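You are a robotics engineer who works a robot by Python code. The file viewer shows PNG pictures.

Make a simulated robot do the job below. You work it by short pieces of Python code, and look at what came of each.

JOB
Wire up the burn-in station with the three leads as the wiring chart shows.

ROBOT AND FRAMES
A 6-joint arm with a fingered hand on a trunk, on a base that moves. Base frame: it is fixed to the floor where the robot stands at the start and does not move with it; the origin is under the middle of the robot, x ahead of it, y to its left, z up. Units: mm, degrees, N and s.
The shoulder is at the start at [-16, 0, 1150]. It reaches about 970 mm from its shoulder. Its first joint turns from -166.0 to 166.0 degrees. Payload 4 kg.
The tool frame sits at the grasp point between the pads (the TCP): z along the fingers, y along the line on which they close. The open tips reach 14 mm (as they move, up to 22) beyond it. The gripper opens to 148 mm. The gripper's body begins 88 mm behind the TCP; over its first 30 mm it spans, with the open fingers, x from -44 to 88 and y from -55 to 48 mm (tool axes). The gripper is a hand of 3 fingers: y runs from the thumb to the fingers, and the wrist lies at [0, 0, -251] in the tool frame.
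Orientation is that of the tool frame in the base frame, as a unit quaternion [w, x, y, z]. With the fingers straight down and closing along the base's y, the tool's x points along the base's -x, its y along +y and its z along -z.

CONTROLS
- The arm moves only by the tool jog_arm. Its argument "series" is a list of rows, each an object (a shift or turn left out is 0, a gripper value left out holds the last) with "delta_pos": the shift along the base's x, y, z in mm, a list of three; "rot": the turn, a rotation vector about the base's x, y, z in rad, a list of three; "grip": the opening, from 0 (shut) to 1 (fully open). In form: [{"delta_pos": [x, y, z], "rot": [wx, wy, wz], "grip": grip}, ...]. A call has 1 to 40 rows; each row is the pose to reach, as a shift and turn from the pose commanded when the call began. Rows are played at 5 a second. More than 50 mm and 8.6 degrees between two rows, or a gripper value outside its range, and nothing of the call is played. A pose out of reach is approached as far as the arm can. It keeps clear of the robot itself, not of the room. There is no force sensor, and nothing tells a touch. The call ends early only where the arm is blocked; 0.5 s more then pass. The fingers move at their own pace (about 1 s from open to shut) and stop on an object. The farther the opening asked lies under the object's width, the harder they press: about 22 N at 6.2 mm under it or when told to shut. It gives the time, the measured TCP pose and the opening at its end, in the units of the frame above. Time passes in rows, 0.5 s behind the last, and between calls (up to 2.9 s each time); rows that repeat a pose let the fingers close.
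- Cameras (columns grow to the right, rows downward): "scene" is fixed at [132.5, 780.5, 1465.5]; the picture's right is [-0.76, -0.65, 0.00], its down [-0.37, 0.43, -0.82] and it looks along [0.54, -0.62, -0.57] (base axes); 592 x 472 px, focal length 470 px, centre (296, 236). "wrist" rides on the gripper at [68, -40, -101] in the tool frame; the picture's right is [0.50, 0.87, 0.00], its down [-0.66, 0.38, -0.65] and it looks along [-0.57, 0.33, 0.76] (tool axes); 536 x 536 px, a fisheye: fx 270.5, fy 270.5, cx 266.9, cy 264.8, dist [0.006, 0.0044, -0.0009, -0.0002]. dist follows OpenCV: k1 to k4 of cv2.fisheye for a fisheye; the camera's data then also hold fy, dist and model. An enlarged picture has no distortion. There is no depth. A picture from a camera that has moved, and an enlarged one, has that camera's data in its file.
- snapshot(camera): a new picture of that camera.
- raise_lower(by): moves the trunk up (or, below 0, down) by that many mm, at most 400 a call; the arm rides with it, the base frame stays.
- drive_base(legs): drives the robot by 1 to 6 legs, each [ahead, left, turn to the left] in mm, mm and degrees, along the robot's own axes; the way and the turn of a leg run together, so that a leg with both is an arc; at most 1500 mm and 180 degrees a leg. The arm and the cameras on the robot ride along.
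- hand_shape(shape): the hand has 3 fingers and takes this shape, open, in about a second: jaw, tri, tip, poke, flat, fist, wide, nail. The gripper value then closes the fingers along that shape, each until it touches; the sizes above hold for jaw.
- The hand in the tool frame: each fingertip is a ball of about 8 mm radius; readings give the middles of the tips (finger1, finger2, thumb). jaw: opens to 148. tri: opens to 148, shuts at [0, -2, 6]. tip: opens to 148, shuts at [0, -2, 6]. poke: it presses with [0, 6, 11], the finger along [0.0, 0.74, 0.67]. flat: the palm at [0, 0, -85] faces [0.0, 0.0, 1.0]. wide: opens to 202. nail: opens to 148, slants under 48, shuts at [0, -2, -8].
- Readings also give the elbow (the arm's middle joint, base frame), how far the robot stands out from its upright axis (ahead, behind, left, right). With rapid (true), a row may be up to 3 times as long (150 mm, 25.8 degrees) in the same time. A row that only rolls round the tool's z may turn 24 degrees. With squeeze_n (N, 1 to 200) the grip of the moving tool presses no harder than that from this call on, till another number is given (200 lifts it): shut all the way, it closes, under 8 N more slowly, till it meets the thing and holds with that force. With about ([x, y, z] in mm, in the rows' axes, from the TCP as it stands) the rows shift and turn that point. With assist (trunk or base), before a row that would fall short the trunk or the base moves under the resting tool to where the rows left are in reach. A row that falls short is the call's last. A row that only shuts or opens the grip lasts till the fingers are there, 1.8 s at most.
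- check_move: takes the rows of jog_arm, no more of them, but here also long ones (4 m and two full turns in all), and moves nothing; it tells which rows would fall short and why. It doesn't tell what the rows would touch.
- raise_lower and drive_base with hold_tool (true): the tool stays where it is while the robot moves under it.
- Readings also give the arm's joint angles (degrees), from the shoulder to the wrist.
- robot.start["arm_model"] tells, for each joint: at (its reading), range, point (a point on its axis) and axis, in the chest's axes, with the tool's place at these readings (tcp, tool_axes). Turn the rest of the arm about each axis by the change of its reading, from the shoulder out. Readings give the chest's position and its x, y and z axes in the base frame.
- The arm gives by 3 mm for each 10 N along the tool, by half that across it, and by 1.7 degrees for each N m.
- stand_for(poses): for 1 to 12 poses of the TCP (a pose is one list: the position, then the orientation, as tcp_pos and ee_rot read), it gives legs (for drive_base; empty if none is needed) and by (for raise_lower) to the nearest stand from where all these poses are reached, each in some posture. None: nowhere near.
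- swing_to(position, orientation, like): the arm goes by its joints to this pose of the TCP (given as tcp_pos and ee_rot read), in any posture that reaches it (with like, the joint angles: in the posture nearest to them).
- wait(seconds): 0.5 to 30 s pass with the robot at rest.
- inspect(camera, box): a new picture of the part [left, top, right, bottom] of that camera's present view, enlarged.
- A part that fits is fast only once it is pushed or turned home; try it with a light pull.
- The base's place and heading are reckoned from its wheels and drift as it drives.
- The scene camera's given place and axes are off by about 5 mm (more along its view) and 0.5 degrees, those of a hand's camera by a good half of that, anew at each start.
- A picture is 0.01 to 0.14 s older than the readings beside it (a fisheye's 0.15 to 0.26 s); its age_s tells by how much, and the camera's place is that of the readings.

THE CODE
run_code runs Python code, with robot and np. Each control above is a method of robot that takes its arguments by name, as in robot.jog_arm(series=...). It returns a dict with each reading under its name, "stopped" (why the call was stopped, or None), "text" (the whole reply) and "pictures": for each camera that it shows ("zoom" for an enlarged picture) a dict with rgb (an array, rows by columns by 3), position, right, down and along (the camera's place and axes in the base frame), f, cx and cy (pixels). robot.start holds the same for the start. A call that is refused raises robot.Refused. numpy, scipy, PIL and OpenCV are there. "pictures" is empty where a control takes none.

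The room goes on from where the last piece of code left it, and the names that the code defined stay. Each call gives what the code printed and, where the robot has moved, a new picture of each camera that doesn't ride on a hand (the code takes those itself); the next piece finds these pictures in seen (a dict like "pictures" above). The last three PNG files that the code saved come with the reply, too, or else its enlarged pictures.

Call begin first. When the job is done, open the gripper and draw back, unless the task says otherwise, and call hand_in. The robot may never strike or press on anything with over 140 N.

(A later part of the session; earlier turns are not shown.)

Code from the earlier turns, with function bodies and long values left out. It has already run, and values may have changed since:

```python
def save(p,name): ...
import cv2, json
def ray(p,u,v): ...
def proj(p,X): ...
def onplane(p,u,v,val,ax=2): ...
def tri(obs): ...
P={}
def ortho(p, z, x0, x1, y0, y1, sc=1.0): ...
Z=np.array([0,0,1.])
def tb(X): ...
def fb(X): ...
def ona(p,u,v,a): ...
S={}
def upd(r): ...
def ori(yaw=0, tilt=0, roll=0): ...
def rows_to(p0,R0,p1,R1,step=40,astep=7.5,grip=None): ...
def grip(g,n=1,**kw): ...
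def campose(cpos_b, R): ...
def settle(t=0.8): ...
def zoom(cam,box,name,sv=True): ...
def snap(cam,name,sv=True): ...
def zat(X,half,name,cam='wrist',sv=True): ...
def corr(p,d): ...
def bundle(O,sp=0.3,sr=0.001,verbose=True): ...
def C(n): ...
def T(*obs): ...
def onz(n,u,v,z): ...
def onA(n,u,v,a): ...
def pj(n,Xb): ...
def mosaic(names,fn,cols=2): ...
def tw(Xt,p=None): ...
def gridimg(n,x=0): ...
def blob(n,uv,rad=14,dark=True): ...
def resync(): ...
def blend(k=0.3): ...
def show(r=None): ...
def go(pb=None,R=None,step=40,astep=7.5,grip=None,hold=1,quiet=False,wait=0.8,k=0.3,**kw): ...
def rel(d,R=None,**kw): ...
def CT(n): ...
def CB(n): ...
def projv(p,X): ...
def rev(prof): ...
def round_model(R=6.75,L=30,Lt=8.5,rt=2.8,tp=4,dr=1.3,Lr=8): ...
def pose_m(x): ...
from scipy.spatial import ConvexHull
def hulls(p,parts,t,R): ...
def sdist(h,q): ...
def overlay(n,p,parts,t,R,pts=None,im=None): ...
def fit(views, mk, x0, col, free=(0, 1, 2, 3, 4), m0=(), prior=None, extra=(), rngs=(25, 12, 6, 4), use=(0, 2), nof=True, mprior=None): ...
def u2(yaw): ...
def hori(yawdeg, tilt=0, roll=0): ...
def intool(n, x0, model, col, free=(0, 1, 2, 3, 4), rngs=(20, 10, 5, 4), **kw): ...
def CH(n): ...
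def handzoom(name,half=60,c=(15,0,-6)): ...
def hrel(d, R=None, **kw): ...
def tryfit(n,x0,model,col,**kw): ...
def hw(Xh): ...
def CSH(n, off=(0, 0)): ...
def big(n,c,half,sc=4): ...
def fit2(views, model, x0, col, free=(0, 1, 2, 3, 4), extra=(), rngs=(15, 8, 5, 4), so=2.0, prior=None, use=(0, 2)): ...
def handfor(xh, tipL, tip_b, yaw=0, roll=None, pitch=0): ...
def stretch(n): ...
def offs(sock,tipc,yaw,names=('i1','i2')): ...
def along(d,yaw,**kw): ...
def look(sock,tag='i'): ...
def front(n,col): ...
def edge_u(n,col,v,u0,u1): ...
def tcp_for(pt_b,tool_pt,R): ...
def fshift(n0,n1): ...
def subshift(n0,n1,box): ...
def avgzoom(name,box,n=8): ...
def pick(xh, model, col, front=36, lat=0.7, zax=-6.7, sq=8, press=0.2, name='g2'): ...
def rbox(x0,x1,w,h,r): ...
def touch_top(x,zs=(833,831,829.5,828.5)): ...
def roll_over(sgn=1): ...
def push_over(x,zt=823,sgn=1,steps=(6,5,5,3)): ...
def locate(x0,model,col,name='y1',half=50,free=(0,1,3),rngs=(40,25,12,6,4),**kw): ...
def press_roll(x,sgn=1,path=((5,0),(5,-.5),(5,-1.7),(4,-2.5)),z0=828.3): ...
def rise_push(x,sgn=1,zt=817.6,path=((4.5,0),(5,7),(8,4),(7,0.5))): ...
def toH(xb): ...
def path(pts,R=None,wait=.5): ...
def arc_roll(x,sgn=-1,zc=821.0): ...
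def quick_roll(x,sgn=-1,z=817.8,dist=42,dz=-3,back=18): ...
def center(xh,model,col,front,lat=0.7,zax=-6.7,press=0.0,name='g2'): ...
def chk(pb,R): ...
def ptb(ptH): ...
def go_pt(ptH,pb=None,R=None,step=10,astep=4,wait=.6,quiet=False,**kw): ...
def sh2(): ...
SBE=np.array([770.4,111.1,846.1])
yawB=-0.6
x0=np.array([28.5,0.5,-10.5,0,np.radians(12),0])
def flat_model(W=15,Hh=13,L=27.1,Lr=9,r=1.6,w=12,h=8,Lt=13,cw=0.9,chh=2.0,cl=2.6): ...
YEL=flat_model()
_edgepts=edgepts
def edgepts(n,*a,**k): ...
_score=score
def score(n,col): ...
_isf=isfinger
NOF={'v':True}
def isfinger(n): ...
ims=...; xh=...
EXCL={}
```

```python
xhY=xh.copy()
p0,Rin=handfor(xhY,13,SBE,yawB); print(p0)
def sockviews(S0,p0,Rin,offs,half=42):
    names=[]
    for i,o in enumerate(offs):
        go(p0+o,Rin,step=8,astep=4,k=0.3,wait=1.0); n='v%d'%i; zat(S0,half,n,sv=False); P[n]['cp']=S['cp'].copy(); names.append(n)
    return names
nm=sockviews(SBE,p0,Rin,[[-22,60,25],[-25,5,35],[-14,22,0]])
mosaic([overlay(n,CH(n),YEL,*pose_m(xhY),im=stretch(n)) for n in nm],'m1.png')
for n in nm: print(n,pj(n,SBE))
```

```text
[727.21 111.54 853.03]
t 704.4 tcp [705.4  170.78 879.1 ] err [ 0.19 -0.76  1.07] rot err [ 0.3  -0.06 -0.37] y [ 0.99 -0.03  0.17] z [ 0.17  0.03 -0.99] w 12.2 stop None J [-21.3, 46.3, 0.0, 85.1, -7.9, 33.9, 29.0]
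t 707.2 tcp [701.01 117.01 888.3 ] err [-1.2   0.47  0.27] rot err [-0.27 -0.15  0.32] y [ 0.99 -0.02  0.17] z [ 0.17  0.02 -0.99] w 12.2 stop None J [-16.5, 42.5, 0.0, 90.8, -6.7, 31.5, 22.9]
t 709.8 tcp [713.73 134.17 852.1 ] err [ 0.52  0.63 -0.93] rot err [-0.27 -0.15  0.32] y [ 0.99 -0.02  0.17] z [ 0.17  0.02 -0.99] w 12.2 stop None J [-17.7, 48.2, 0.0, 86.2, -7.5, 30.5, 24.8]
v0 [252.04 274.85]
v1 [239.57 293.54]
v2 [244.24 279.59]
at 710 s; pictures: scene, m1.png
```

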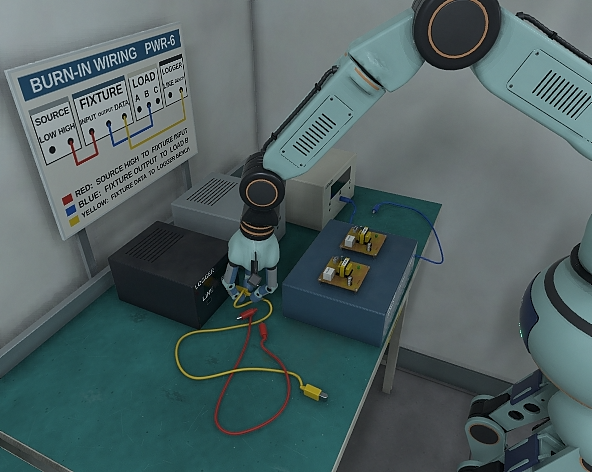

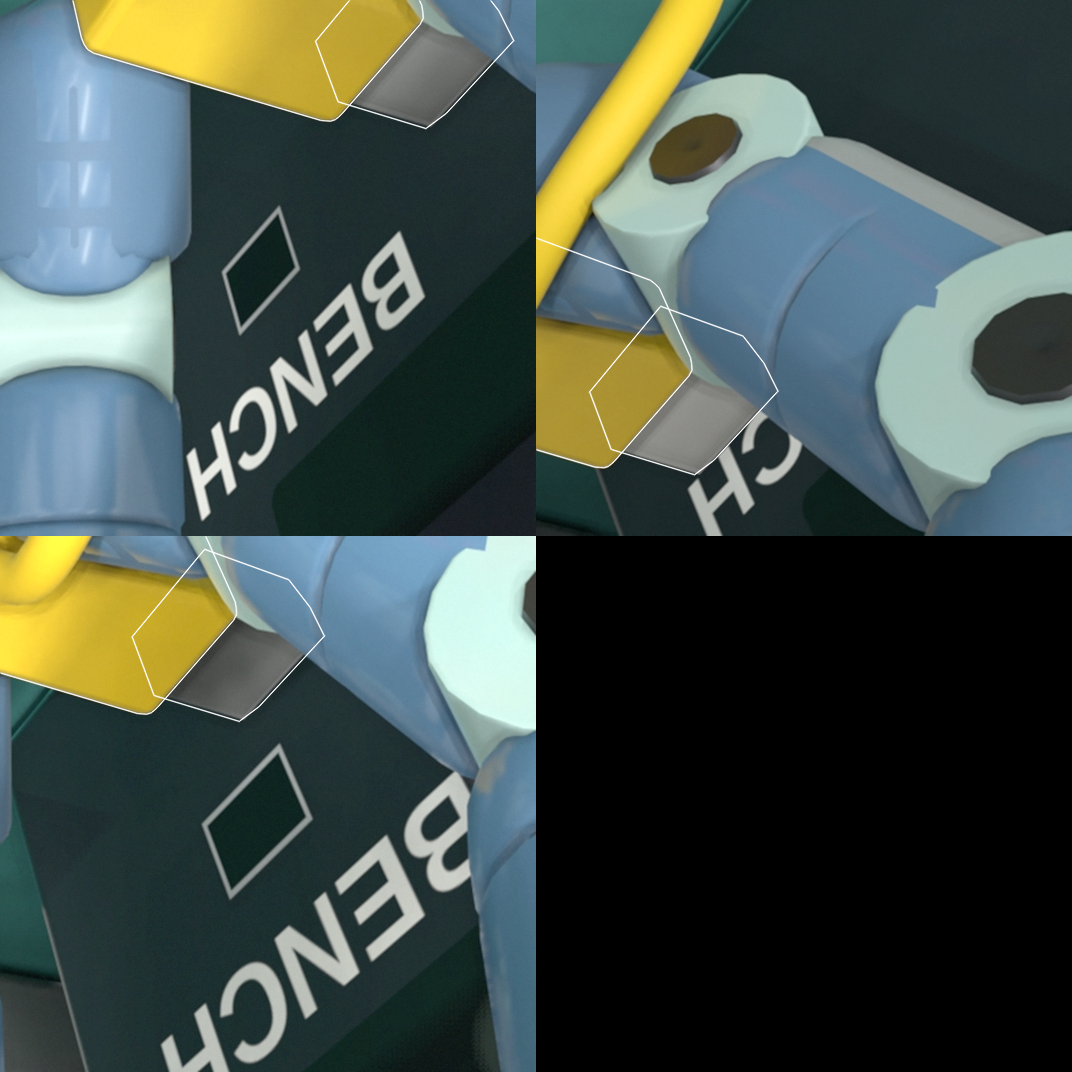

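```python
def diagc(q):
    q=np.c_[np.array(q,float),np.ones(4)]; x=np.cross(np.cross(q[0],q[2]),np.cross(q[1],q[3])); return x[:2]/x[2]
q0=[(279,205),(300,268),(240,335),(222,272)]; q2=[(279,208),(312,283),(230,363),(202,289)]
c0,c2=diagc(q0),diagc(q2)
print('tri',T(('v0',*c0),('v2',*c2)))
for n,c,q in [('v0',c0,q0),('v2',c2,q2)]:
    s=onz(n,*c,846.1); print(n,'on z',s,'cp-tp',tb(P[n]['cp']-P[n]['tp']))
    Q=np.array([onA(n,*k,s[0]) for k in q]); print('  size',Q[[0,1],1].mean()-Q[[2,3],1].mean(),Q[[1,2],2].mean()-Q[[0,3],2].mean(),'roll',np.degrees(np.arctan2(Q[[0,1],2].mean()-Q[[2,3],2].mean(),14.4)))
zat(SBE,12,'i2','scene',False); mosaic([stretch('i2')],'m1.png',1); print(pj('i2',SBE))
```

```text
tri (array([771.76, 111.14, 845.86]), [0.66, 0.66])
v0 on z [770.83 112.26 846.1 ] cp-tp [-0.13  0.53 -0.75]
  size 14.368226775220819 10.582038655083238 roll -0.1660455025013556
v2 on z [772.28 110.54 846.1 ] cp-tp [-0.37 -0.44  0.65]
  size 14.474987080771712 10.606737455918505 roll 0.1865859354519466
[292.39 146.5 ]
at 710 s; pictures: m1.png
```

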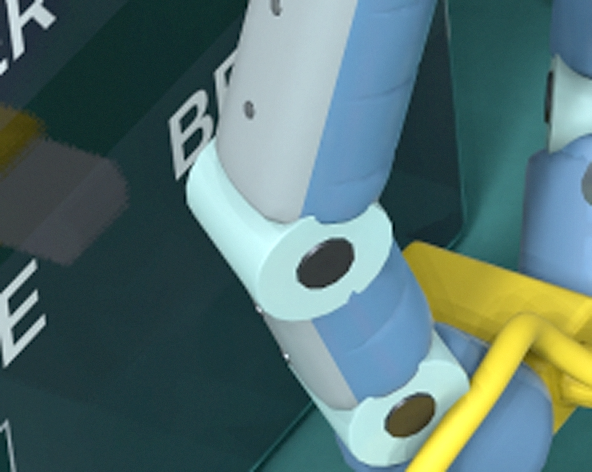

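```python
def CC(n):
    c=CB(n); c['position']=c['position']+tb(P[n]['cp']-P[n]['tp']); return c
def rayz(c,uv,z):
    o,d=ray(c,*uv); return o+d*(z-o[2])/d[2]
s0=rayz(CC('v0'),c0,846.1); s2=rayz(CC('v2'),c2,846.1); print(s0,s2)
SBE=(s0+2*s2)/3
p0,Rin=handfor(xhY,13,SBE,yawB)
go(p0+[-5,22,0],step=5,k=0,quiet=True); go(p0+[-5,0,0],step=4,k=0,wait=1)
def rim(n,Sb,yaw,w=14.4,h=10.6,im=None):
    im=stretch(n) if im is None else im; c=CC(n); l=u2(np.radians(yaw+90))
    q=np.array([Sb+l*a*w/2+Z*b*h/2 for a,b in[(-1,-1),(1,-1),(1,1),(-1,1)]])
    cv2.polylines(im,[(projv(c,q)*16).astype(np.int32)],True,(255,0,0),1,cv2.LINE_AA,4); return im
def hz(n='i1',half=42,c=(35,0,-12)):
    handzoom(n,half,c=c); P[n]['cp']=S['cp'].copy()
hz(); mosaic([overlay('i1',CH('i1'),YEL,*pose_m(xhY),im=rim('i1',SBE,yawB)),stretch('i1')],'m1.png')
zat([690,110,870],30,'s2','scene')
```

```text
[770.   113.54 846.1 ] [772.64 109.51 846.1 ]
t 714.1 tcp [723.96 111.78 853.9 ] err [0.39 0.48 0.87] rot err [-0.08 -0.04  0.07] y [ 0.99 -0.02  0.17] z [ 0.17  0.02 -0.99] w 12.2 stop None J [-15.2, 48.5, 0.0, 85.3, -6.1, 30.8, 21.2]
at 714 s; pictures: scene, m1.png, s2.png
```

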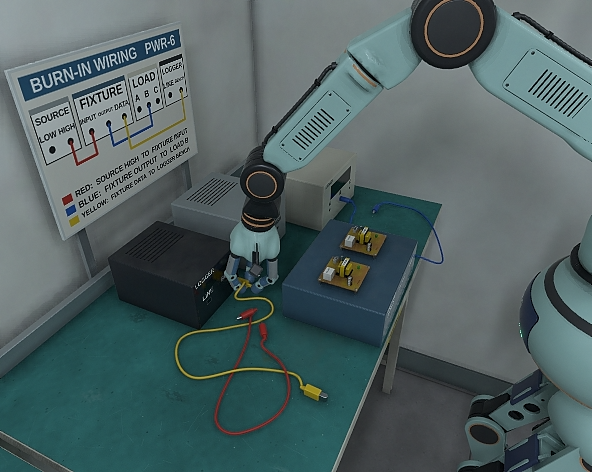

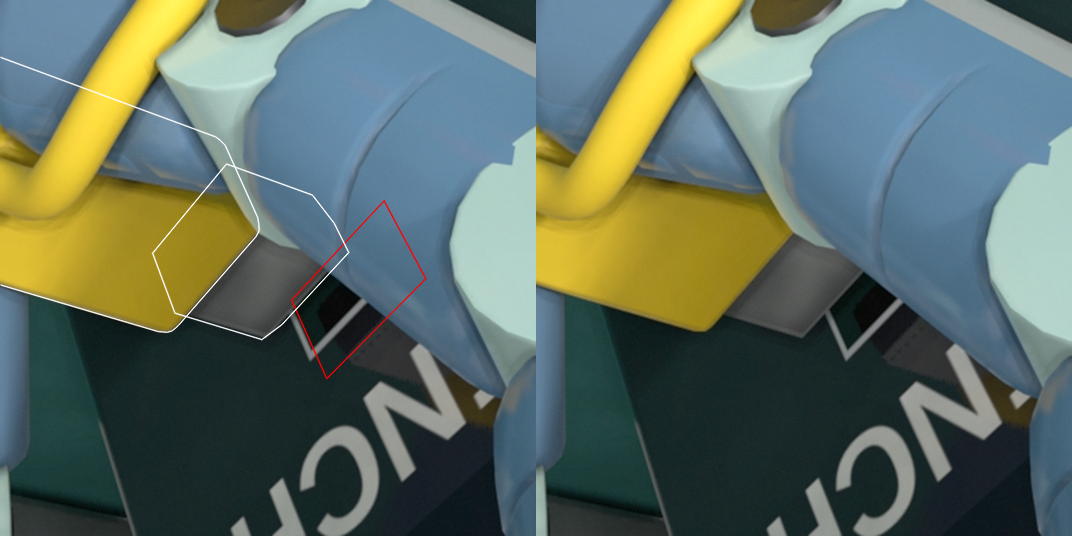

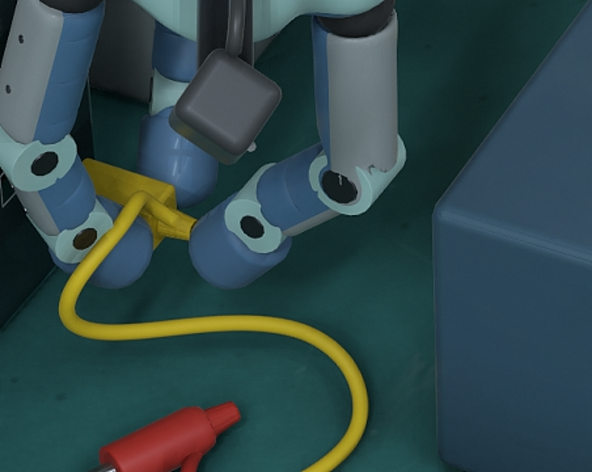

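```python
def mirror_check(n,xh,model,corner_uv,corner_off,gaps,half=90,sc=3,cen=None,part=1):
    # corner_off: (left,up) of the observed point from the socket centre; gaps: candidate distances tip->panel
    c=CH(n); t,R=pose_m(xh); Lt=model[1][:,0].max(); tip=t+R@[Lt,0,0]; nrm=R[:,0]; o,d=ray(c,*corner_uv); out=[]
    cen=np.array(corner_uv if cen is None else cen)
    for g in gaps:
        Pp=tip+g*nrm; X=o+d*((Pp-o)@nrm)/(d@nrm); Sx=X-R@[0,*corner_off]
        print('gap',g,'socket - tip (along,left,up)',R.T@(Sx-tip))
        im=big(stretch(n),cen,half,sc); u0,v0=int(cen[0])-half,int(cen[1])-half
        V=model[part]@R.T+t; Vm=V-2*np.outer((V-Pp)@nrm,nrm)
        for W,col in[(V,(255,255,255)),(Vm,(0,255,255))]:
            uv=(projv(c,W)-[u0,v0])*sc
            if len(W)==12:
                for a,b in[(4,5),(5,7),(7,6),(6,4),(8,9),(9,11),(11,10),(10,8),(0,4),(1,5),(2,6),(3,7),(4,8),(5,9),(6,10),(7,11)]:
                    cv2.line(im,tuple((uv[a]*16).astype(int)),tuple((uv[b]*16).astype(int)),col,1,cv2.LINE_AA,4)
            else: cv2.polylines(im,[(uv[ConvexHull(uv).vertices]*16).astype(np.int32)],True,col,1,cv2.LINE_AA,4)
        out.append(im)
    return out
def stretch(n,g=0.55):
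    im=np.asarray(P[n]['rgb']).astype(float); return np.clip(255*(im/np.percentile(im,99.5))**g,0,255).astype(np.uint8)
ims=mirror_check('i1',xhY,YEL,(310,361),(-7.2,5.3),[3,4,5],cen=(325,335))
mosaic([big(stretch('i1'),(325,335),90,3)]+ims,'m1.png')
```

```text
gap 3 socket - tip (along,left,up) [ 3.    1.23 -0.18]
gap 4 socket - tip (along,left,up) [ 4.    0.5  -1.13]
gap 5 socket - tip (along,left,up) [ 5.   -0.23 -2.07]
at 714 s; pictures: m1.png
```

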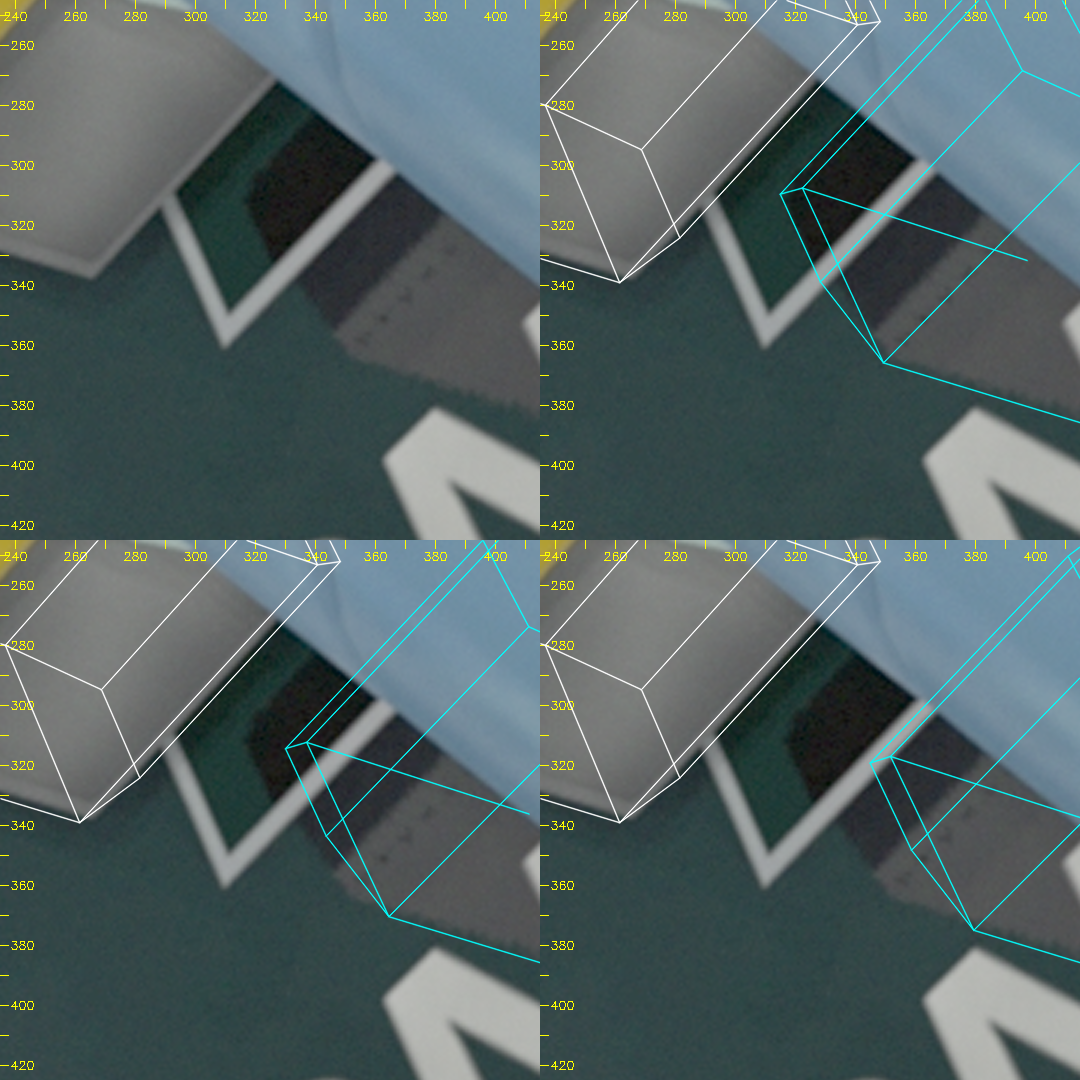

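```python
ims=[]
def step_in(d,yaw,model,xh,half=50,c=(25,0,-12)):
    r=along(d,yaw,step=1,wait=.6,quiet=True); hz('i1',half,c); e=tb(S['p']-S['cp']); print(d,'err',e,r['width'],r['fingertips'])
    return overlay('i1',CH('i1'),model,*pose_m(xh),im=stretch('i1',.7))
for d in [[1.5,1.0,-0.2],[2.5,0,0],[2,0,0],[2,0,0]]:
    ims.append(step_in(d,yawB,YEL,xhY))
mosaic(ims,'m1.png')
```

```text
[1.5, 1.0, -0.2] err [ 0.05 -0.42  0.17] 12.2 [[12.9, 6.8, 7.5], [-14.4, 6.9, 6.8], [-0.4, -13.7, 6.3]]
[2.5, 0, 0] err [ 1.09 -0.37 -0.63] 12.2 [[12.9, 6.8, 7.5], [-14.4, 6.9, 6.8], [-0.4, -13.7, 6.3]]
[2, 0, 0] err [ 0.09 -0.11  1.27] 12.2 [[13.2, 6.1, 7.4], [-14.4, 6.9, 6.8], [-0.4, -13.7, 6.3]]
[2, 0, 0] err [-0.61  0.78 -0.13] 12.2 [[13.2, 6.1, 7.4], [-14.4, 6.9, 6.8], [-0.4, -13.7, 6.3]]
at 720 s; pictures: scene, m1.png
```

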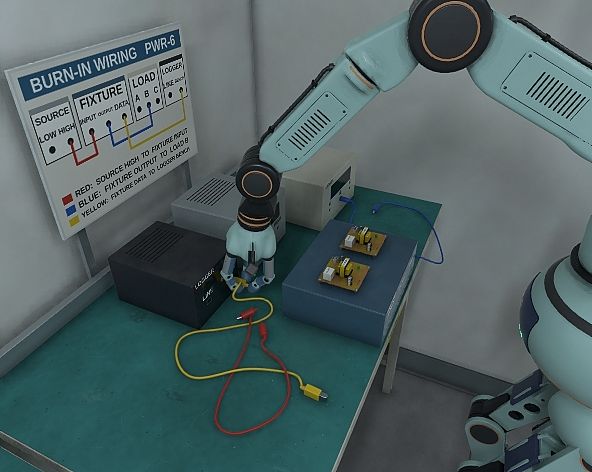

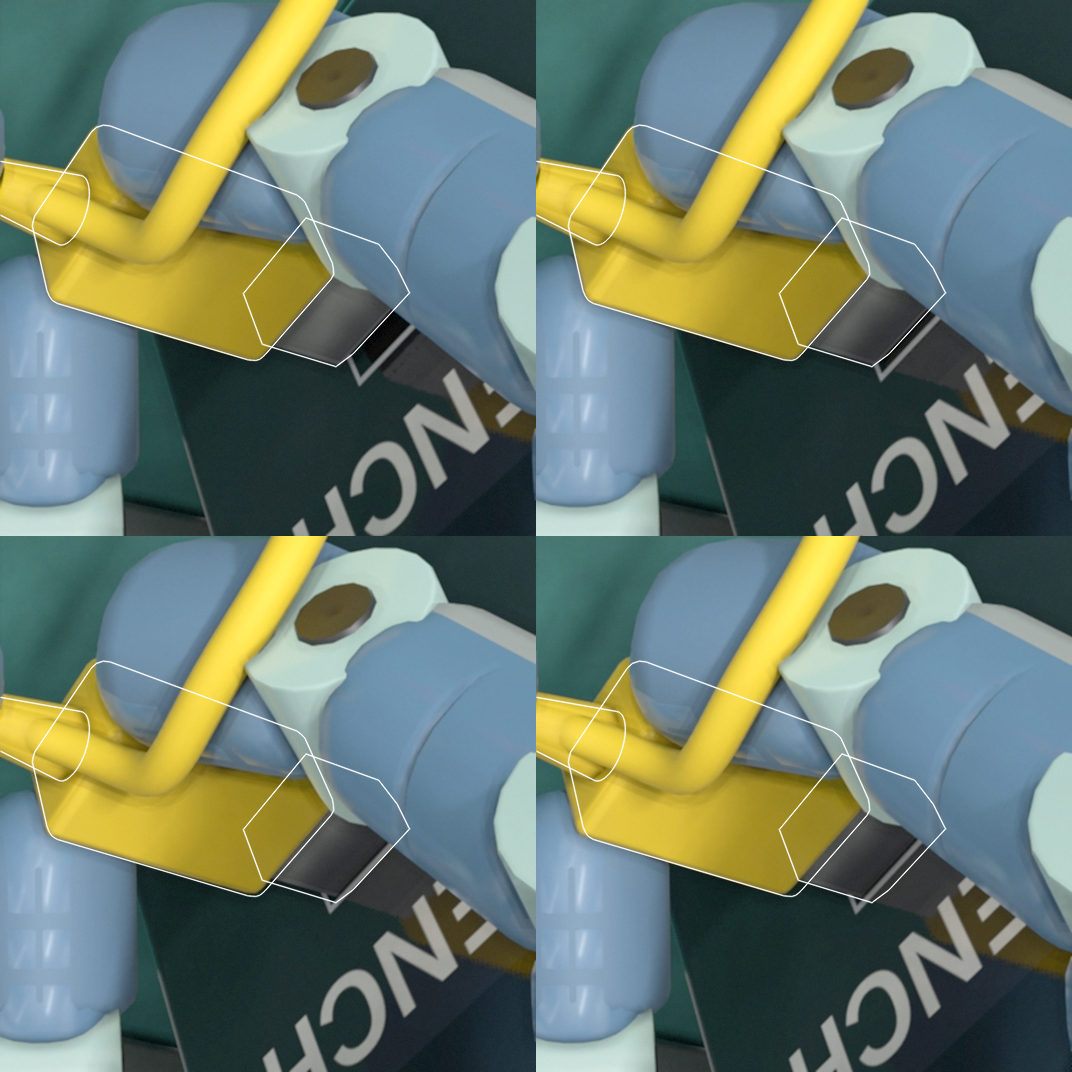

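```python
ims=[]
for d in [[2,0,0],[2,0,0],[2,0,0],[1.5,0,0]]:
    ims.append(step_in(d,yawB,YEL,xhY,half=55,c=(18,0,-10)))
mosaic(ims,'m1.png'); zat([745,125,865],22,'s2','scene')
```

```text
[2, 0, 0] err [0.39 0.05 1.17] 12.4 [[13.0, 6.0, 7.2], [-13.7, 6.5, 5.7], [-0.7, -14.3, 6.9]]
[2, 0, 0] err [-1.03 -0.83 -1.03] 12.4 [[13.0, 6.0, 7.2], [-13.7, 6.5, 5.7], [-0.1, -16.0, 6.9]]
[2, 0, 0] err [-2.74 -0.89 -0.23] 12.5 [[14.6, 6.4, 5.8], [-13.7, 6.5, 5.7], [-0.1, -16.0, 6.9]]
[1.5, 0, 0] err [-0.92 -0.89 -0.93] 12.5 [[14.0, 5.9, 6.6], [-13.7, 6.5, 5.7], [0.1, -17.5, 6.6]]
at 728 s; pictures: scene, m1.png, s2.png
```

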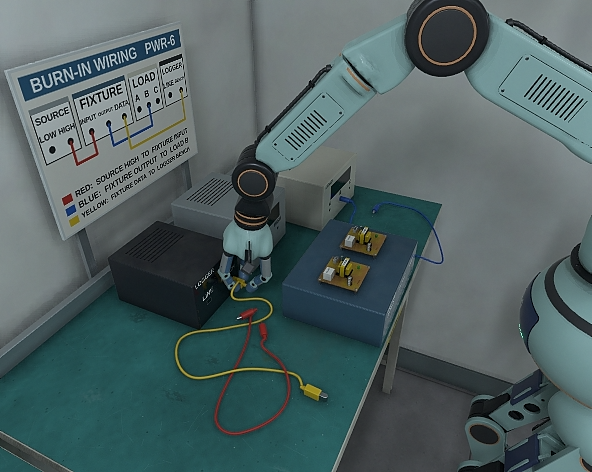

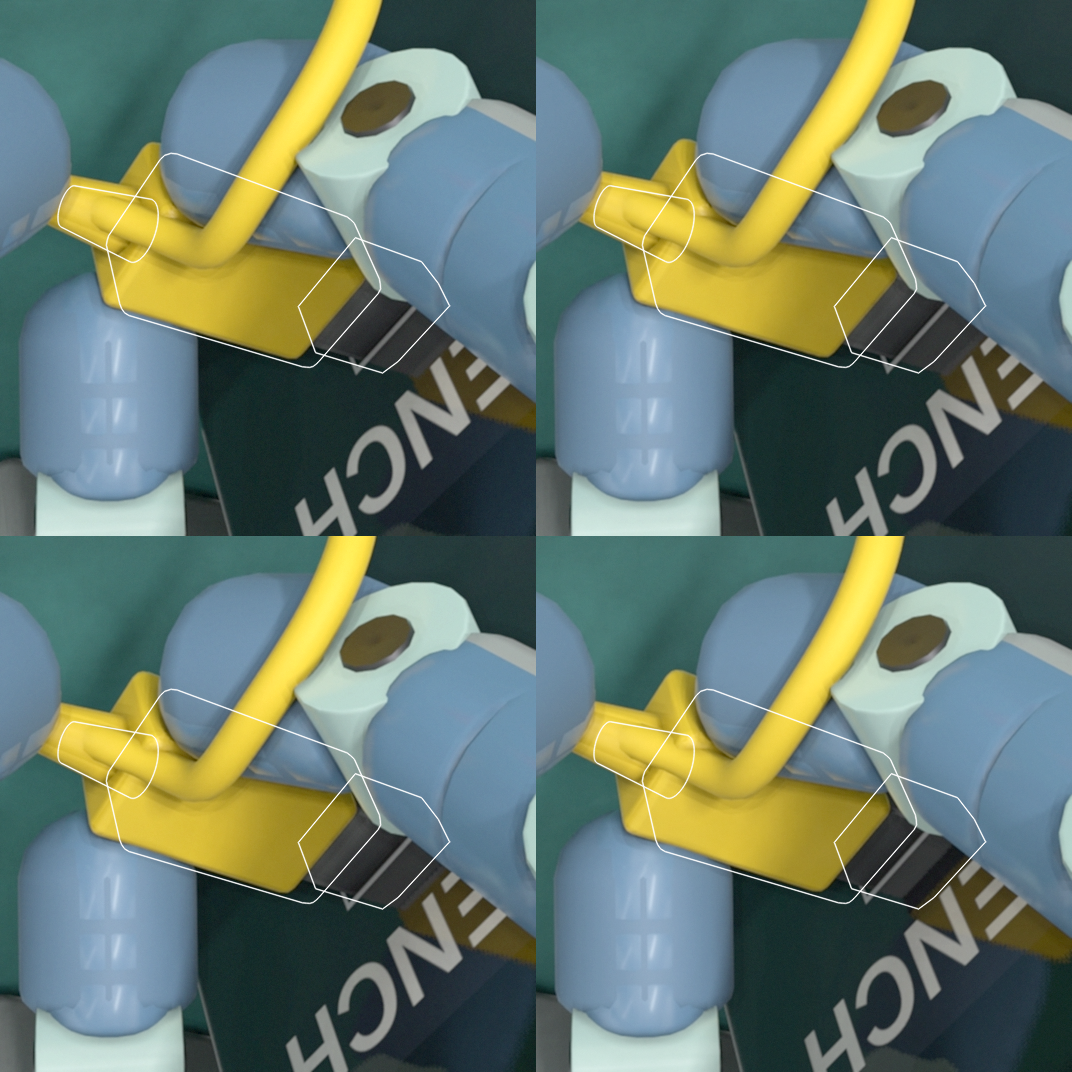

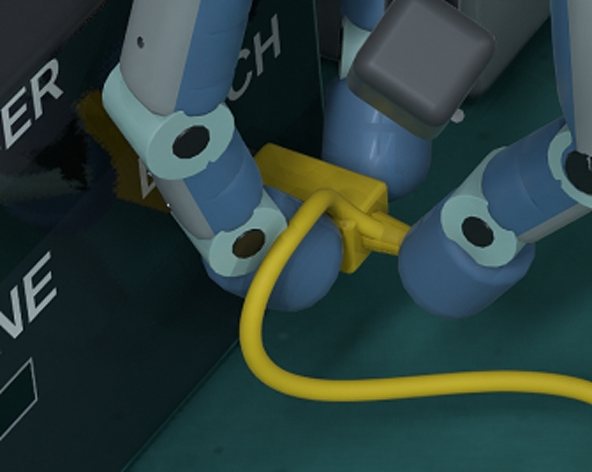

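```python
ims=[]
along([-3.5,0,0],yawB,step=1.5,wait=.5,quiet=True)
r=grip(24/148,2); r=settle(.5); print(r['width'],r['fingertips'])
NOF['v']=False
def seatfit(x0,model,col,half=55,c=(22,0,-8),**kw):
    hz('i1',half,c); return tryfit('i1',x0,model,col,**kw)
hz('i1',55,(22,0,-8)); ims.append(overlay('i1',CH('i1'),YEL,*pose_m(xhY),im=stretch('i1',.7)))
along([-8,0,-1.5],yawB,step=2,wait=.5,quiet=True)
r=go_pt([6,0,-6],None,hori(yawB,2),astep=2)
hz('i1',55,(25,0,-8)); zat([745,125,865],22,'s2','scene',False)
x,m,im=tryfit('i1',[35,0,-7.5,0,np.radians(2),0],YEL,'yellow',free=(0,1,2),use=(0,),rngs=(25,15,8,5,4)); ims+=im; NOF['v']=True
mosaic(ims+['s2'],'m1.png')
```

```text
25.5 [[18.5, 9.8, 5.3], [-18.7, 9.8, 4.9], [0.6, -19.9, 6.0]]
t 737.3 tcp [728.44 113.62 853.5 ] err [0.14 1.31 1.28] rot err [-0.05  0.37  0.13] y [ 1.   -0.01  0.03] z [ 0.03 -0.   -1.  ] w 25.5 stop None J [-14.8, 53.2, 0.0, 73.9, -2.8, 45.5, 17.3]
fit pos [35.84 -0.53 -9.7 ] ypr [0. 2. 0.] m [] n [66] mad 0.94 sd [0.16 0.24 0.35]
at 737 s; pictures: scene, m1.png
```

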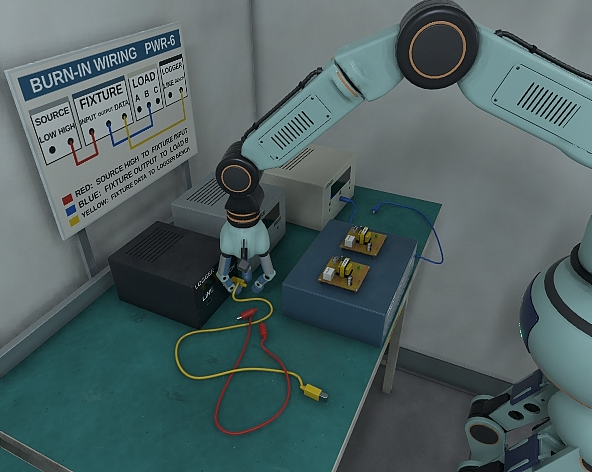

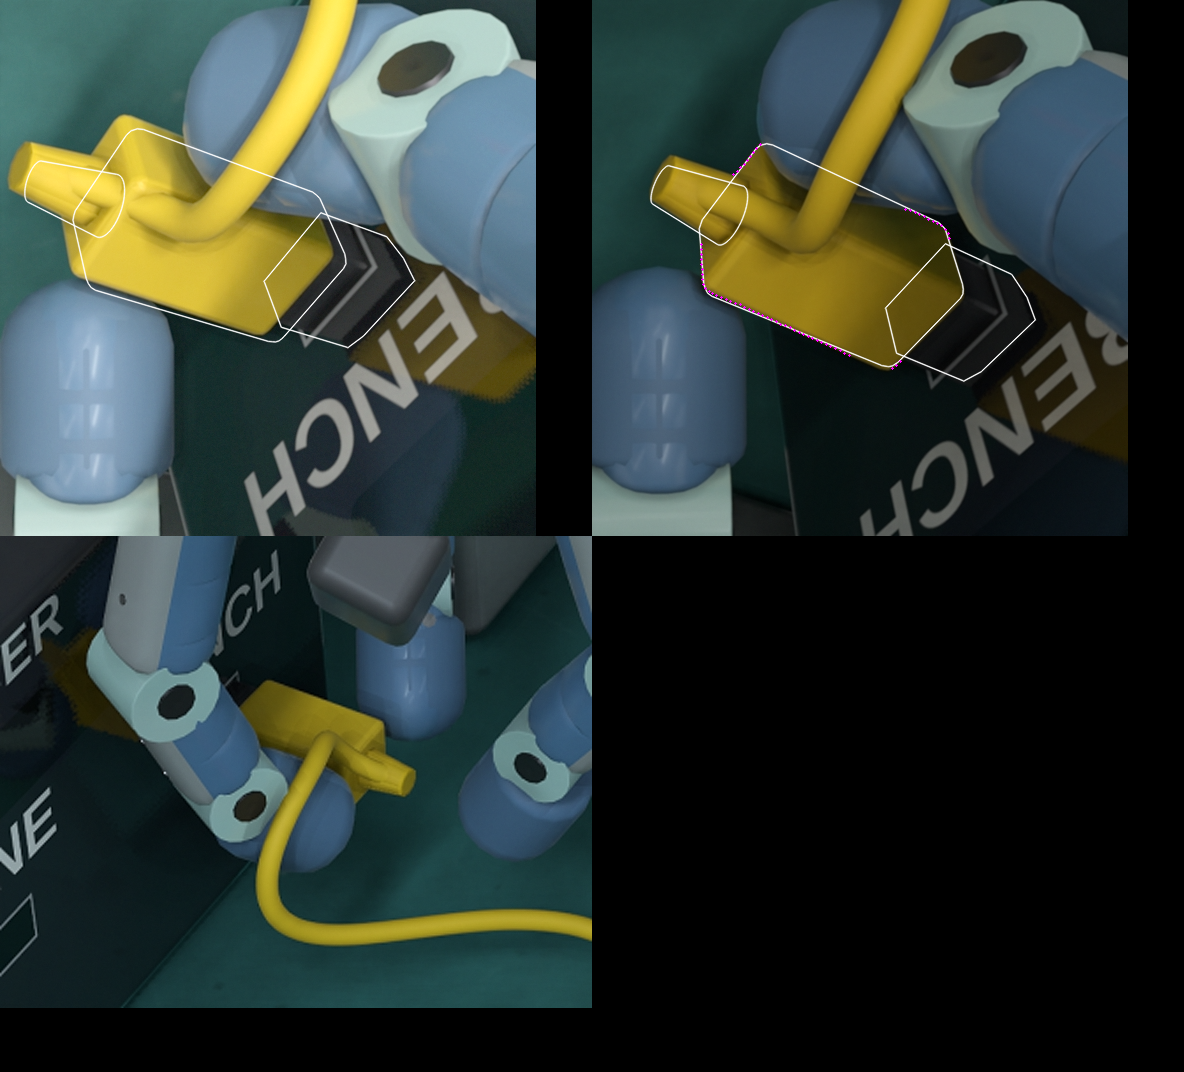

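```python
print(tb(S.cp) if hasattr(S,'cp') else S)
```

```text
{'r': {'stopped': None, 'text': 'clock: 737.3\ntcp_pos: [668.9, 310.0, 853.5]\nee_rot: [0.009, 0.605, 0.796, 0.011]\nwidth: 25.5\nshape: tip\nfingertips: [[18.5, 9.8, 5.3], [-18.7, 9.8, 4.9], [0.6, -19.9, 6.0]]\njoint angles: [-14.8, 53.2, 0.0, 73.9, -2.8, 45.5, 17.3]\nelbow: [424.8, 158.3, 1310.9]\ntrunk travel left (down, up): [-297.0, 20.0]\nrobot x, y, heading: [147.4, -10.2, 16.5]\nstands out: [638.0, 260.0, 344.0, 260.0]\nchest position: [100.8, -20.8, 1153.1]\nchest axes: [[0.955, 0.278, -0.1032], [-0.2795, 0.9602, 0.0], [0.0991, 0.0288, 0.9947]]', 'clock': 737.3, 'tcp_pos': [668.9, 310.0, 853.5], 'ee_rot': [0.009, 0.605, 0.796, 0.011], 'width': 25.5, 'shape': 'tip', 'fingertips': [[18.5, 9.8, 5.3], [-18.7, 9.8, 4.9], [0.6, -19.9, 6.0]], 'joint angles': [-14.8, 53.2, 0.0, 73.9, -2.8, 45.5, 17.3], 'elbow': [424.8, 158.3, 1310.9], 'trunk travel left (down, up)': [-297.0, 20.0], 'robot x, y, heading': [147.4, -10.2, 16.5], 'stands out': [638.0, 260.0, 344.0, 260.0], 'chest position': [100.8, -20.8, 1153.1], 'chest axes': [[0.955, 0.278, -0.1032], [-0.2795, 0.9602, 0.0], [0.0991, 0.0288, 0.9947]], 'pictures': {}}, 'p': array([668.9, 310. , 853.5]), 'R': array([[-0.27,  0.96,  0.03],
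       [ 0.96,  0.27,  0.01],
       [-0.  ,  0.03, -1.  ]]), 'cp': array([669.13, 308.7 , 852.22]), 'cR': array([[-0.27,  0.96,  0.03],
       [ 0.96,  0.27,  0.01],
       [ 0.  ,  0.03, -1.  ]])}
at 737 s; pictures: none, as the robot has not moved
```

```python
print(YEL)
print(xhY)
hz('i1',60,(30,0,-10)); zat([745,112,850],45,'s1','scene',False)
snap('wrist','w',False)
mosaic([stretch('i1'),P['s1']['rgb'],P['w']['rgb']],'m.png',3)
```

```text
[array([[-27.1 ,  -5.9 ,  -4.9 ],
       [-26.89,  -5.9 ,  -5.7 ],
       [-26.3 ,  -5.9 ,  -6.29],
       [-25.5 ,  -5.9 ,  -6.5 ],
       [-26.89,  -6.7 ,  -4.9 ],
       [-26.7 ,  -6.59,  -5.7 ],
       [-26.19,  -6.3 ,  -6.29],
       [-25.5 ,  -5.9 ,  -6.5 ],
       [-26.3 ,  -7.29,  -4.9 ],
       [-26.19,  -7.1 ,  -5.7 ],
       [-25.9 ,  -6.59,  -6.29],
       [-25.5 ,  -5.9 ,  -6.5 ],
       [-25.5 ,  -7.5 ,  -4.9 ],
       [-25.5 ,  -7.29,  -5.7 ],
       [-25.5 ,  -6.7 ,  -6.29],
       [-25.5 ,  -5.9 ,  -6.5 ],
       [-27.1 ,  -5.9 ,   4.9 ],
       [-26.89,  -5.9 ,   5.7 ],
       [-26.3 ,  -5.9 ,   6.29],
       [-25.5 ,  -5.9 ,   6.5 ],
       [-26.89,  -6.7 ,   4.9 ],
       [-26.7 ,  -6.59,   5.7 ],
       [-26.19,  -6.3 ,   6.29],
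       [-25.5 ,  -5.9 ,   6.5 ],
       [-26.3 ,  -7.29,   4.9 ],
       [-26.19,  -7.1 ,   5.7 ],
       [-25.9 ,  -6.59,   6.29],
       [-25.5 ,  -5.9 ,   6.5 ],
       [-25.5 ,  -7.5 ,   4.9 ],
       [-25.5 ,  -7.29,   5.7 ],
       [-25.5 ,  -6.7 ,   6.29],
       [-25.5 ,  -5.9 ,   6.5 ],
       [-27.1 ,   5.9 ,  -4.9 ],
       [-26.89,   5.9 ,  -5.7 ],
       [-26.3 ,   5.9 ,  -6.29],
       [-25.5 ,   5.9 ,  -6.5 ],
       [-26.89,   6.7 ,  -4.9 ],
       [-26.7 ,   6.59,  -5.7 ],
       [-26.19,   6.3 ,  -6.29],
       [-25.5 ,   5.9 ,  -6.5 ],
       [-26.3 ,   7.29,  -4.9 ],
       [-26.19,   7.1 ,  -5.7 ],
       [-25.9 ,   6.59,  -6.29],
       [-25.5 ,   5.9 ,  -6.5 ],
       [-25.5 ,   7.5 ,  -4.9 ],
       [-25.5 ,   7.29,  -5.7 ],
       [-25.5 ,   6.7 ,  -6.29],
       [-25.5 ,   5.9 ,  -6.5 ],
       [-27.1 ,   5.9 ,   4.9 ],
       [-26.89,   5.9 ,   5.7 ],
       [-26.3 ,   5.9 ,   6.29],
       [-25.5 ,   5.9 ,   6.5 ],
       [-26.89,   6.7 ,   4.9 ],
       [-26.7 ,   6.59,   5.7 ],
       [-26.19,   6.3 ,   6.29],
       [-25.5 ,   5.9 ,   6.5 ],
       [-26.3 ,   7.29,   4.9 ],
       [-26.19,   7.1 ,   5.7 ],
       [-25.9 ,   6.59,   6.29],
       [-25.5 ,   5.9 ,   6.5 ],
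       [-25.5 ,   7.5 ,   4.9 ],
       [-25.5 ,   7.29,   5.7 ],
       [-25.5 ,   6.7 ,   6.29],
       [-25.5 ,   5.9 ,   6.5 ],
       [  0.  ,  -5.9 ,  -4.9 ],
       [ -0.21,  -5.9 ,  -5.7 ],
       [ -0.8 ,  -5.9 ,  -6.29],
       [ -1.6 ,  -5.9 ,  -6.5 ],
       [ -0.21,  -6.7 ,  -4.9 ],
       [ -0.4 ,  -6.59,  -5.7 ],
       [ -0.91,  -6.3 ,  -6.29],
       [ -1.6 ,  -5.9 ,  -6.5 ],
       [ -0.8 ,  -7.29,  -4.9 ],
       [ -0.91,  -7.1 ,  -5.7 ],
       [ -1.2 ,  -6.59,  -6.29],
       [ -1.6 ,  -5.9 ,  -6.5 ],
       [ -1.6 ,  -7.5 ,  -4.9 ],
       [ -1.6 ,  -7.29,  -5.7 ],
       [ -1.6 ,  -6.7 ,  -6.29],
       [ -1.6 ,  -5.9 ,  -6.5 ],
       [  0.  ,  -5.9 ,   4.9 ],
       [ -0.21,  -5.9 ,   5.7 ],
       [ -0.8 ,  -5.9 ,   6.29],
       [ -1.6 ,  -5.9 ,   6.5 ],
       [ -0.21,  -6.7 ,   4.9 ],
       [ -0.4 ,  -6.59,   5.7 ],
       [ -0.91,  -6.3 ,   6.29],
       [ -1.6 ,  -5.9 ,   6.5 ],
       [ -0.8 ,  -7.29,   4.9 ],
       [ -0.91,  -7.1 ,   5.7 ],
       [ -1.2 ,  -6.59,   6.29],
       [ -1.6 ,  -5.9 ,   6.5 ],
       [ -1.6 ,  -7.5 ,   4.9 ],
       [ -1.6 ,  -7.29,   5.7 ],
       [ -1.6 ,  -6.7 ,   6.29],
       [ -1.6 ,  -5.9 ,   6.5 ],
       [  0.  ,   5.9 ,  -4.9 ],
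       [ -0.21,   5.9 ,  -5.7 ],
       [ -0.8 ,   5.9 ,  -6.29],
       [ -1.6 ,   5.9 ,  -6.5 ],
       [ -0.21,   6.7 ,  -4.9 ],
       [ -0.4 ,   6.59,  -5.7 ],
       [ -0.91,   6.3 ,  -6.29],
       [ -1.6 ,   5.9 ,  -6.5 ],
       [ -0.8 ,   7.29,  -4.9 ],
       [ -0.91,   7.1 ,  -5.7 ],
       [ -1.2 ,   6.59,  -6.29],
       [ -1.6 ,   5.9 ,  -6.5 ],
       [ -1.6 ,   7.5 ,  -4.9 ],
       [ -1.6 ,   7.29,  -5.7 ],
       [ -1.6 ,   6.7 ,  -6.29],
       [ -1.6 ,   5.9 ,  -6.5 ],
       [  0.  ,   5.9 ,   4.9 ],
       [ -0.21,   5.9 ,   5.7 ],
       [ -0.8 ,   5.9 ,   6.29],
       [ -1.6 ,   5.9 ,   6.5 ],
       [ -0.21,   6.7 ,   4.9 ],
       [ -0.4 ,   6.59,   5.7 ],
       [ -0.91,   6.3 ,   6.29],
       [ -1.6 ,   5.9 ,   6.5 ],
       [ -0.8 ,   7.29,   4.9 ],
       [ -0.91,   7.1 ,   5.7 ],
       [ -1.2 ,   6.59,   6.29],
       [ -1.6 ,   5.9 ,   6.5 ],
       [ -1.6 ,   7.5 ,   4.9 ],
       [ -1.6 ,   7.29,   5.7 ],
       [ -1.6 ,   6.7 ,   6.29],
       [ -1.6 ,   5.9 ,   6.5 ]]), array([[ 0. , -6. , -4. ],
       [ 0. , -6. ,  4. ],
       [ 0. ,  6. , -4. ],
       [ 0. ,  6. ,  4. ],
       [10.4, -6. , -4. ],
       [10.4, -6. ,  4. ],
       [10.4,  6. , -4. ],
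       [10.4,  6. ,  4. ],
       [13. , -5.1, -2. ],
       [13. , -5.1,  2. ],
       [13. ,  5.1, -2. ],
       [13. ,  5.1,  2. ]]), array([[-27.1 ,   3.6 ,   0.  ],
       [-27.1 ,   3.57,   0.47],
       [-27.1 ,   3.48,   0.93],
       [-27.1 ,   3.33,   1.38],
       [-27.1 ,   3.12,   1.8 ],
       [-27.1 ,   2.86,   2.19],
       [-27.1 ,   2.55,   2.55],
       [-27.1 ,   2.19,   2.86],
       [-27.1 ,   1.8 ,   3.12],
       [-27.1 ,   1.38,   3.33],
       [-27.1 ,   0.93,   3.48],
       [-27.1 ,   0.47,   3.57],
       [-27.1 ,   0.  ,   3.6 ],
       [-27.1 ,  -0.47,   3.57],
       [-27.1 ,  -0.93,   3.48],
       [-27.1 ,  -1.38,   3.33],
       [-27.1 ,  -1.8 ,   3.12],
       [-27.1 ,  -2.19,   2.86],
       [-27.1 ,  -2.55,   2.55],
       [-27.1 ,  -2.86,   2.19],
       [-27.1 ,  -3.12,   1.8 ],
       [-27.1 ,  -3.33,   1.38],
       [-27.1 ,  -3.48,   0.93],
       [-27.1 ,  -3.57,   0.47],
       [-27.1 ,  -3.6 ,   0.  ],
       [-27.1 ,  -3.57,  -0.47],
       [-27.1 ,  -3.48,  -0.93],
       [-27.1 ,  -3.33,  -1.38],
       [-27.1 ,  -3.12,  -1.8 ],
       [-27.1 ,  -2.86,  -2.19],
       [-27.1 ,  -2.55,  -2.55],
       [-27.1 ,  -2.19,  -2.86],
       [-27.1 ,  -1.8 ,  -3.12],
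       [-27.1 ,  -1.38,  -3.33],
       [-27.1 ,  -0.93,  -3.48],
       [-27.1 ,  -0.47,  -3.57],
       [-27.1 ,  -0.  ,  -3.6 ],
       [-27.1 ,   0.47,  -3.57],
       [-27.1 ,   0.93,  -3.48],
       [-27.1 ,   1.38,  -3.33],
       [-27.1 ,   1.8 ,  -3.12],
       [-27.1 ,   2.19,  -2.86],
       [-27.1 ,   2.55,  -2.55],
       [-27.1 ,   2.86,  -2.19],
       [-27.1 ,   3.12,  -1.8 ],
       [-27.1 ,   3.33,  -1.38],
       [-27.1 ,   3.48,  -0.93],
       [-27.1 ,   3.57,  -0.47],
       [-36.1 ,   2.3 ,   0.  ],
       [-36.1 ,   2.28,   0.3 ],
       [-36.1 ,   2.22,   0.6 ],
       [-36.1 ,   2.12,   0.88],
       [-36.1 ,   1.99,   1.15],
       [-36.1 ,   1.82,   1.4 ],
       [-36.1 ,   1.63,   1.63],
       [-36.1 ,   1.4 ,   1.82],
       [-36.1 ,   1.15,   1.99],
       [-36.1 ,   0.88,   2.12],
       [-36.1 ,   0.6 ,   2.22],
       [-36.1 ,   0.3 ,   2.28],
       [-36.1 ,   0.  ,   2.3 ],
       [-36.1 ,  -0.3 ,   2.28],
       [-36.1 ,  -0.6 ,   2.22],
       [-36.1 ,  -0.88,   2.12],
       [-36.1 ,  -1.15,   1.99],
       [-36.1 ,  -1.4 ,   1.82],
       [-36.1 ,  -1.63,   1.63],
       [-36.1 ,  -1.82,   1.4 ],
       [-36.1 ,  -1.99,   1.15],
       [-36.1 ,  -2.12,   0.88],
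       [-36.1 ,  -2.22,   0.6 ],
       [-36.1 ,  -2.28,   0.3 ],
       [-36.1 ,  -2.3 ,   0.  ],
       [-36.1 ,  -2.28,  -0.3 ],
       [-36.1 ,  -2.22,  -0.6 ],
       [-36.1 ,  -2.12,  -0.88],
       [-36.1 ,  -1.99,  -1.15],
       [-36.1 ,  -1.82,  -1.4 ],
       [-36.1 ,  -1.63,  -1.63],
       [-36.1 ,  -1.4 ,  -1.82],
       [-36.1 ,  -1.15,  -1.99],
       [-36.1 ,  -0.88,  -2.12],
       [-36.1 ,  -0.6 ,  -2.22],
       [-36.1 ,  -0.3 ,  -2.28],
       [-36.1 ,  -0.  ,  -2.3 ],
       [-36.1 ,   0.3 ,  -2.28],
       [-36.1 ,   0.6 ,  -2.22],
       [-36.1 ,   0.88,  -2.12],
       [-36.1 ,   1.15,  -1.99],
       [-36.1 ,   1.4 ,  -1.82],
       [-36.1 ,   1.63,  -1.63],
       [-36.1 ,   1.82,  -1.4 ],
       [-36.1 ,   1.99,  -1.15],
       [-36.1 ,   2.12,  -0.88],
       [-36.1 ,   2.22,  -0.6 ],
       [-36.1 ,   2.28,  -0.3 ]])]
[ 28.6    0.12 -11.9    0.01   0.17  -0.02]
at 737 s; pictures: m.png
```

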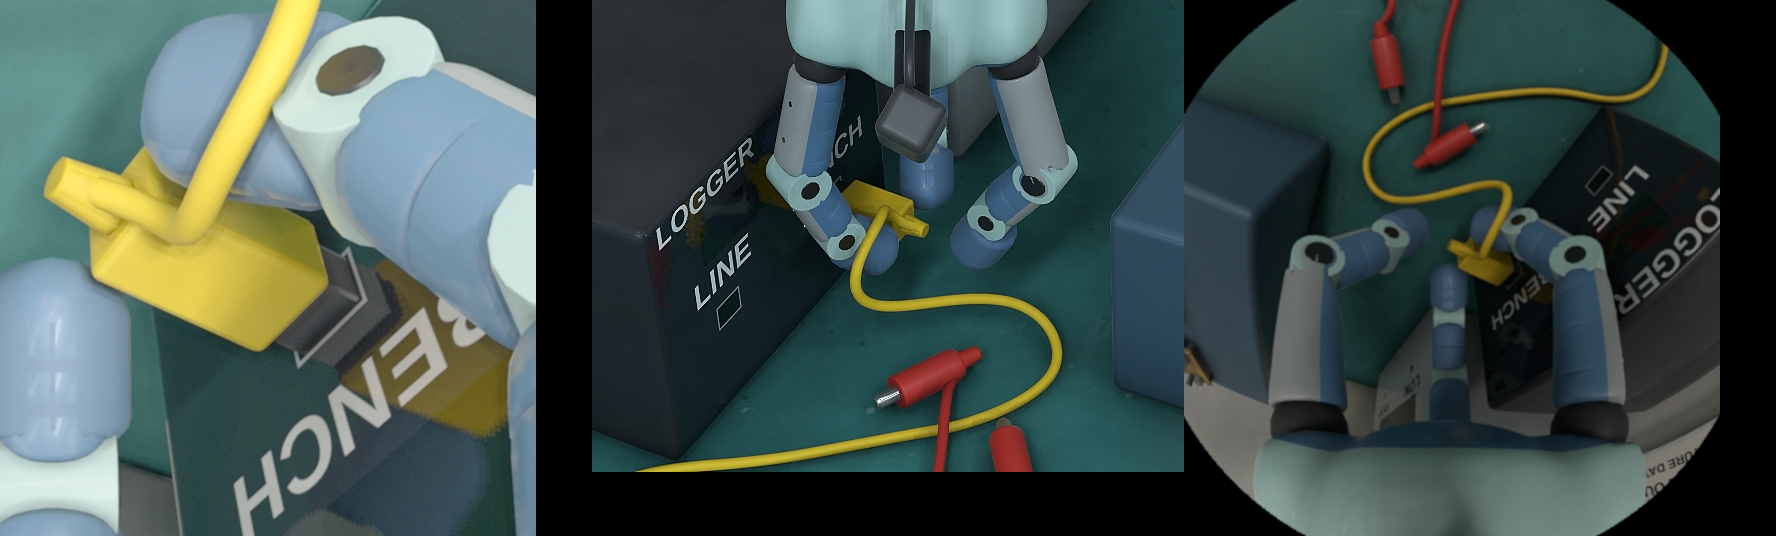

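```python
r=along([-5,0,-2.5],yawB,step=1,wait=.6,quiet=True)
hz('i1',50,(28,0,-10))
xh,_,ims=tryfit('i1',[41,-0.5,-7,0,0.05,0],YEL,'yellow')
print(tb(S['p']), xh)
mosaic([stretch('i1')]+ims,'m.png',2)
```

```text
fit pos [40.59 -0.07 -5.83] ypr [-1.18  0.16  0.  ] m [] n [115] mad 0.27 sd [0.13 0.1  0.16 0.35 0.44]
[724.33 112.71 850.7 ] [40.59 -0.07 -5.83 -0.02  0.    0.  ]
at 739 s; pictures: scene, m.png
```

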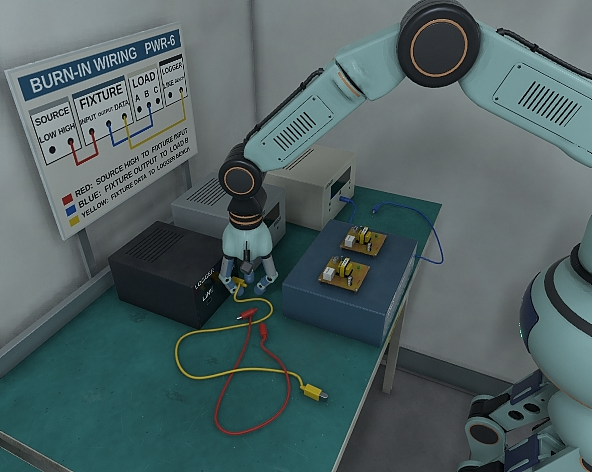

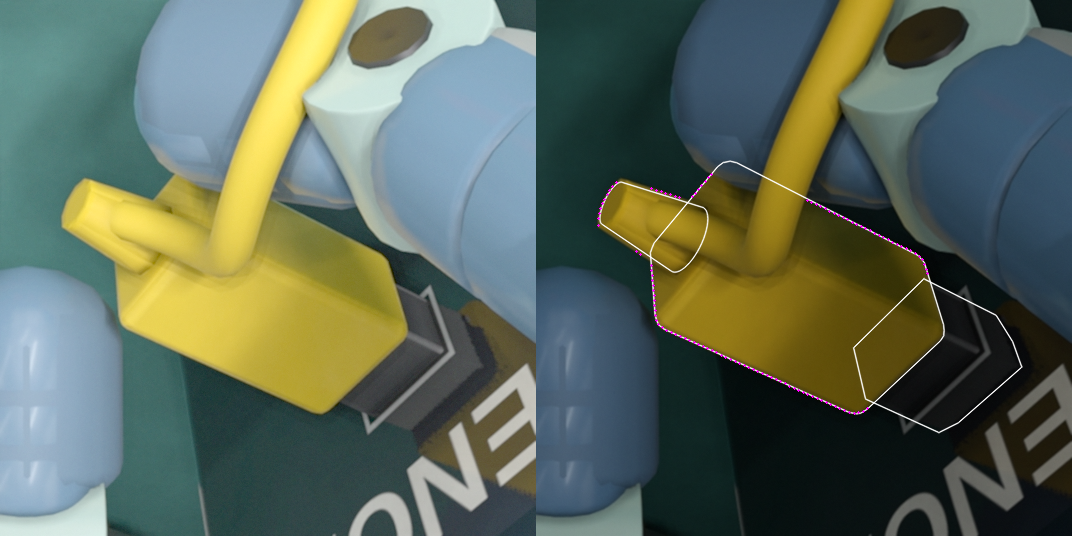

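```python
xhY=xh.copy()
r=grip(0,2,squeeze_n=12); settle(.6)
print(S['r']['width'],S['r']['fingertips'],tb(S['p']-S['cp']))
hz('i1',50,(28,0,-10))
xh,_,ims=tryfit('i1',xhY,YEL,'yellow')
mosaic([stretch('i1')]+ims,'m.png',2)
```

```text
0.0 [[7.5, 1.7, 4.7], [-7.0, 1.2, 4.3], [0.1, 0.3, 3.9]] [-0.83 -1.4   0.18]
fit pos [44.15 -2.08 -8.41] ypr [ 1.93 -3.21  0.  ] m [] n [65] mad 0.17 sd [0.46 0.47 0.6  0.74 0.99]
at 742 s; pictures: scene, m.png
```

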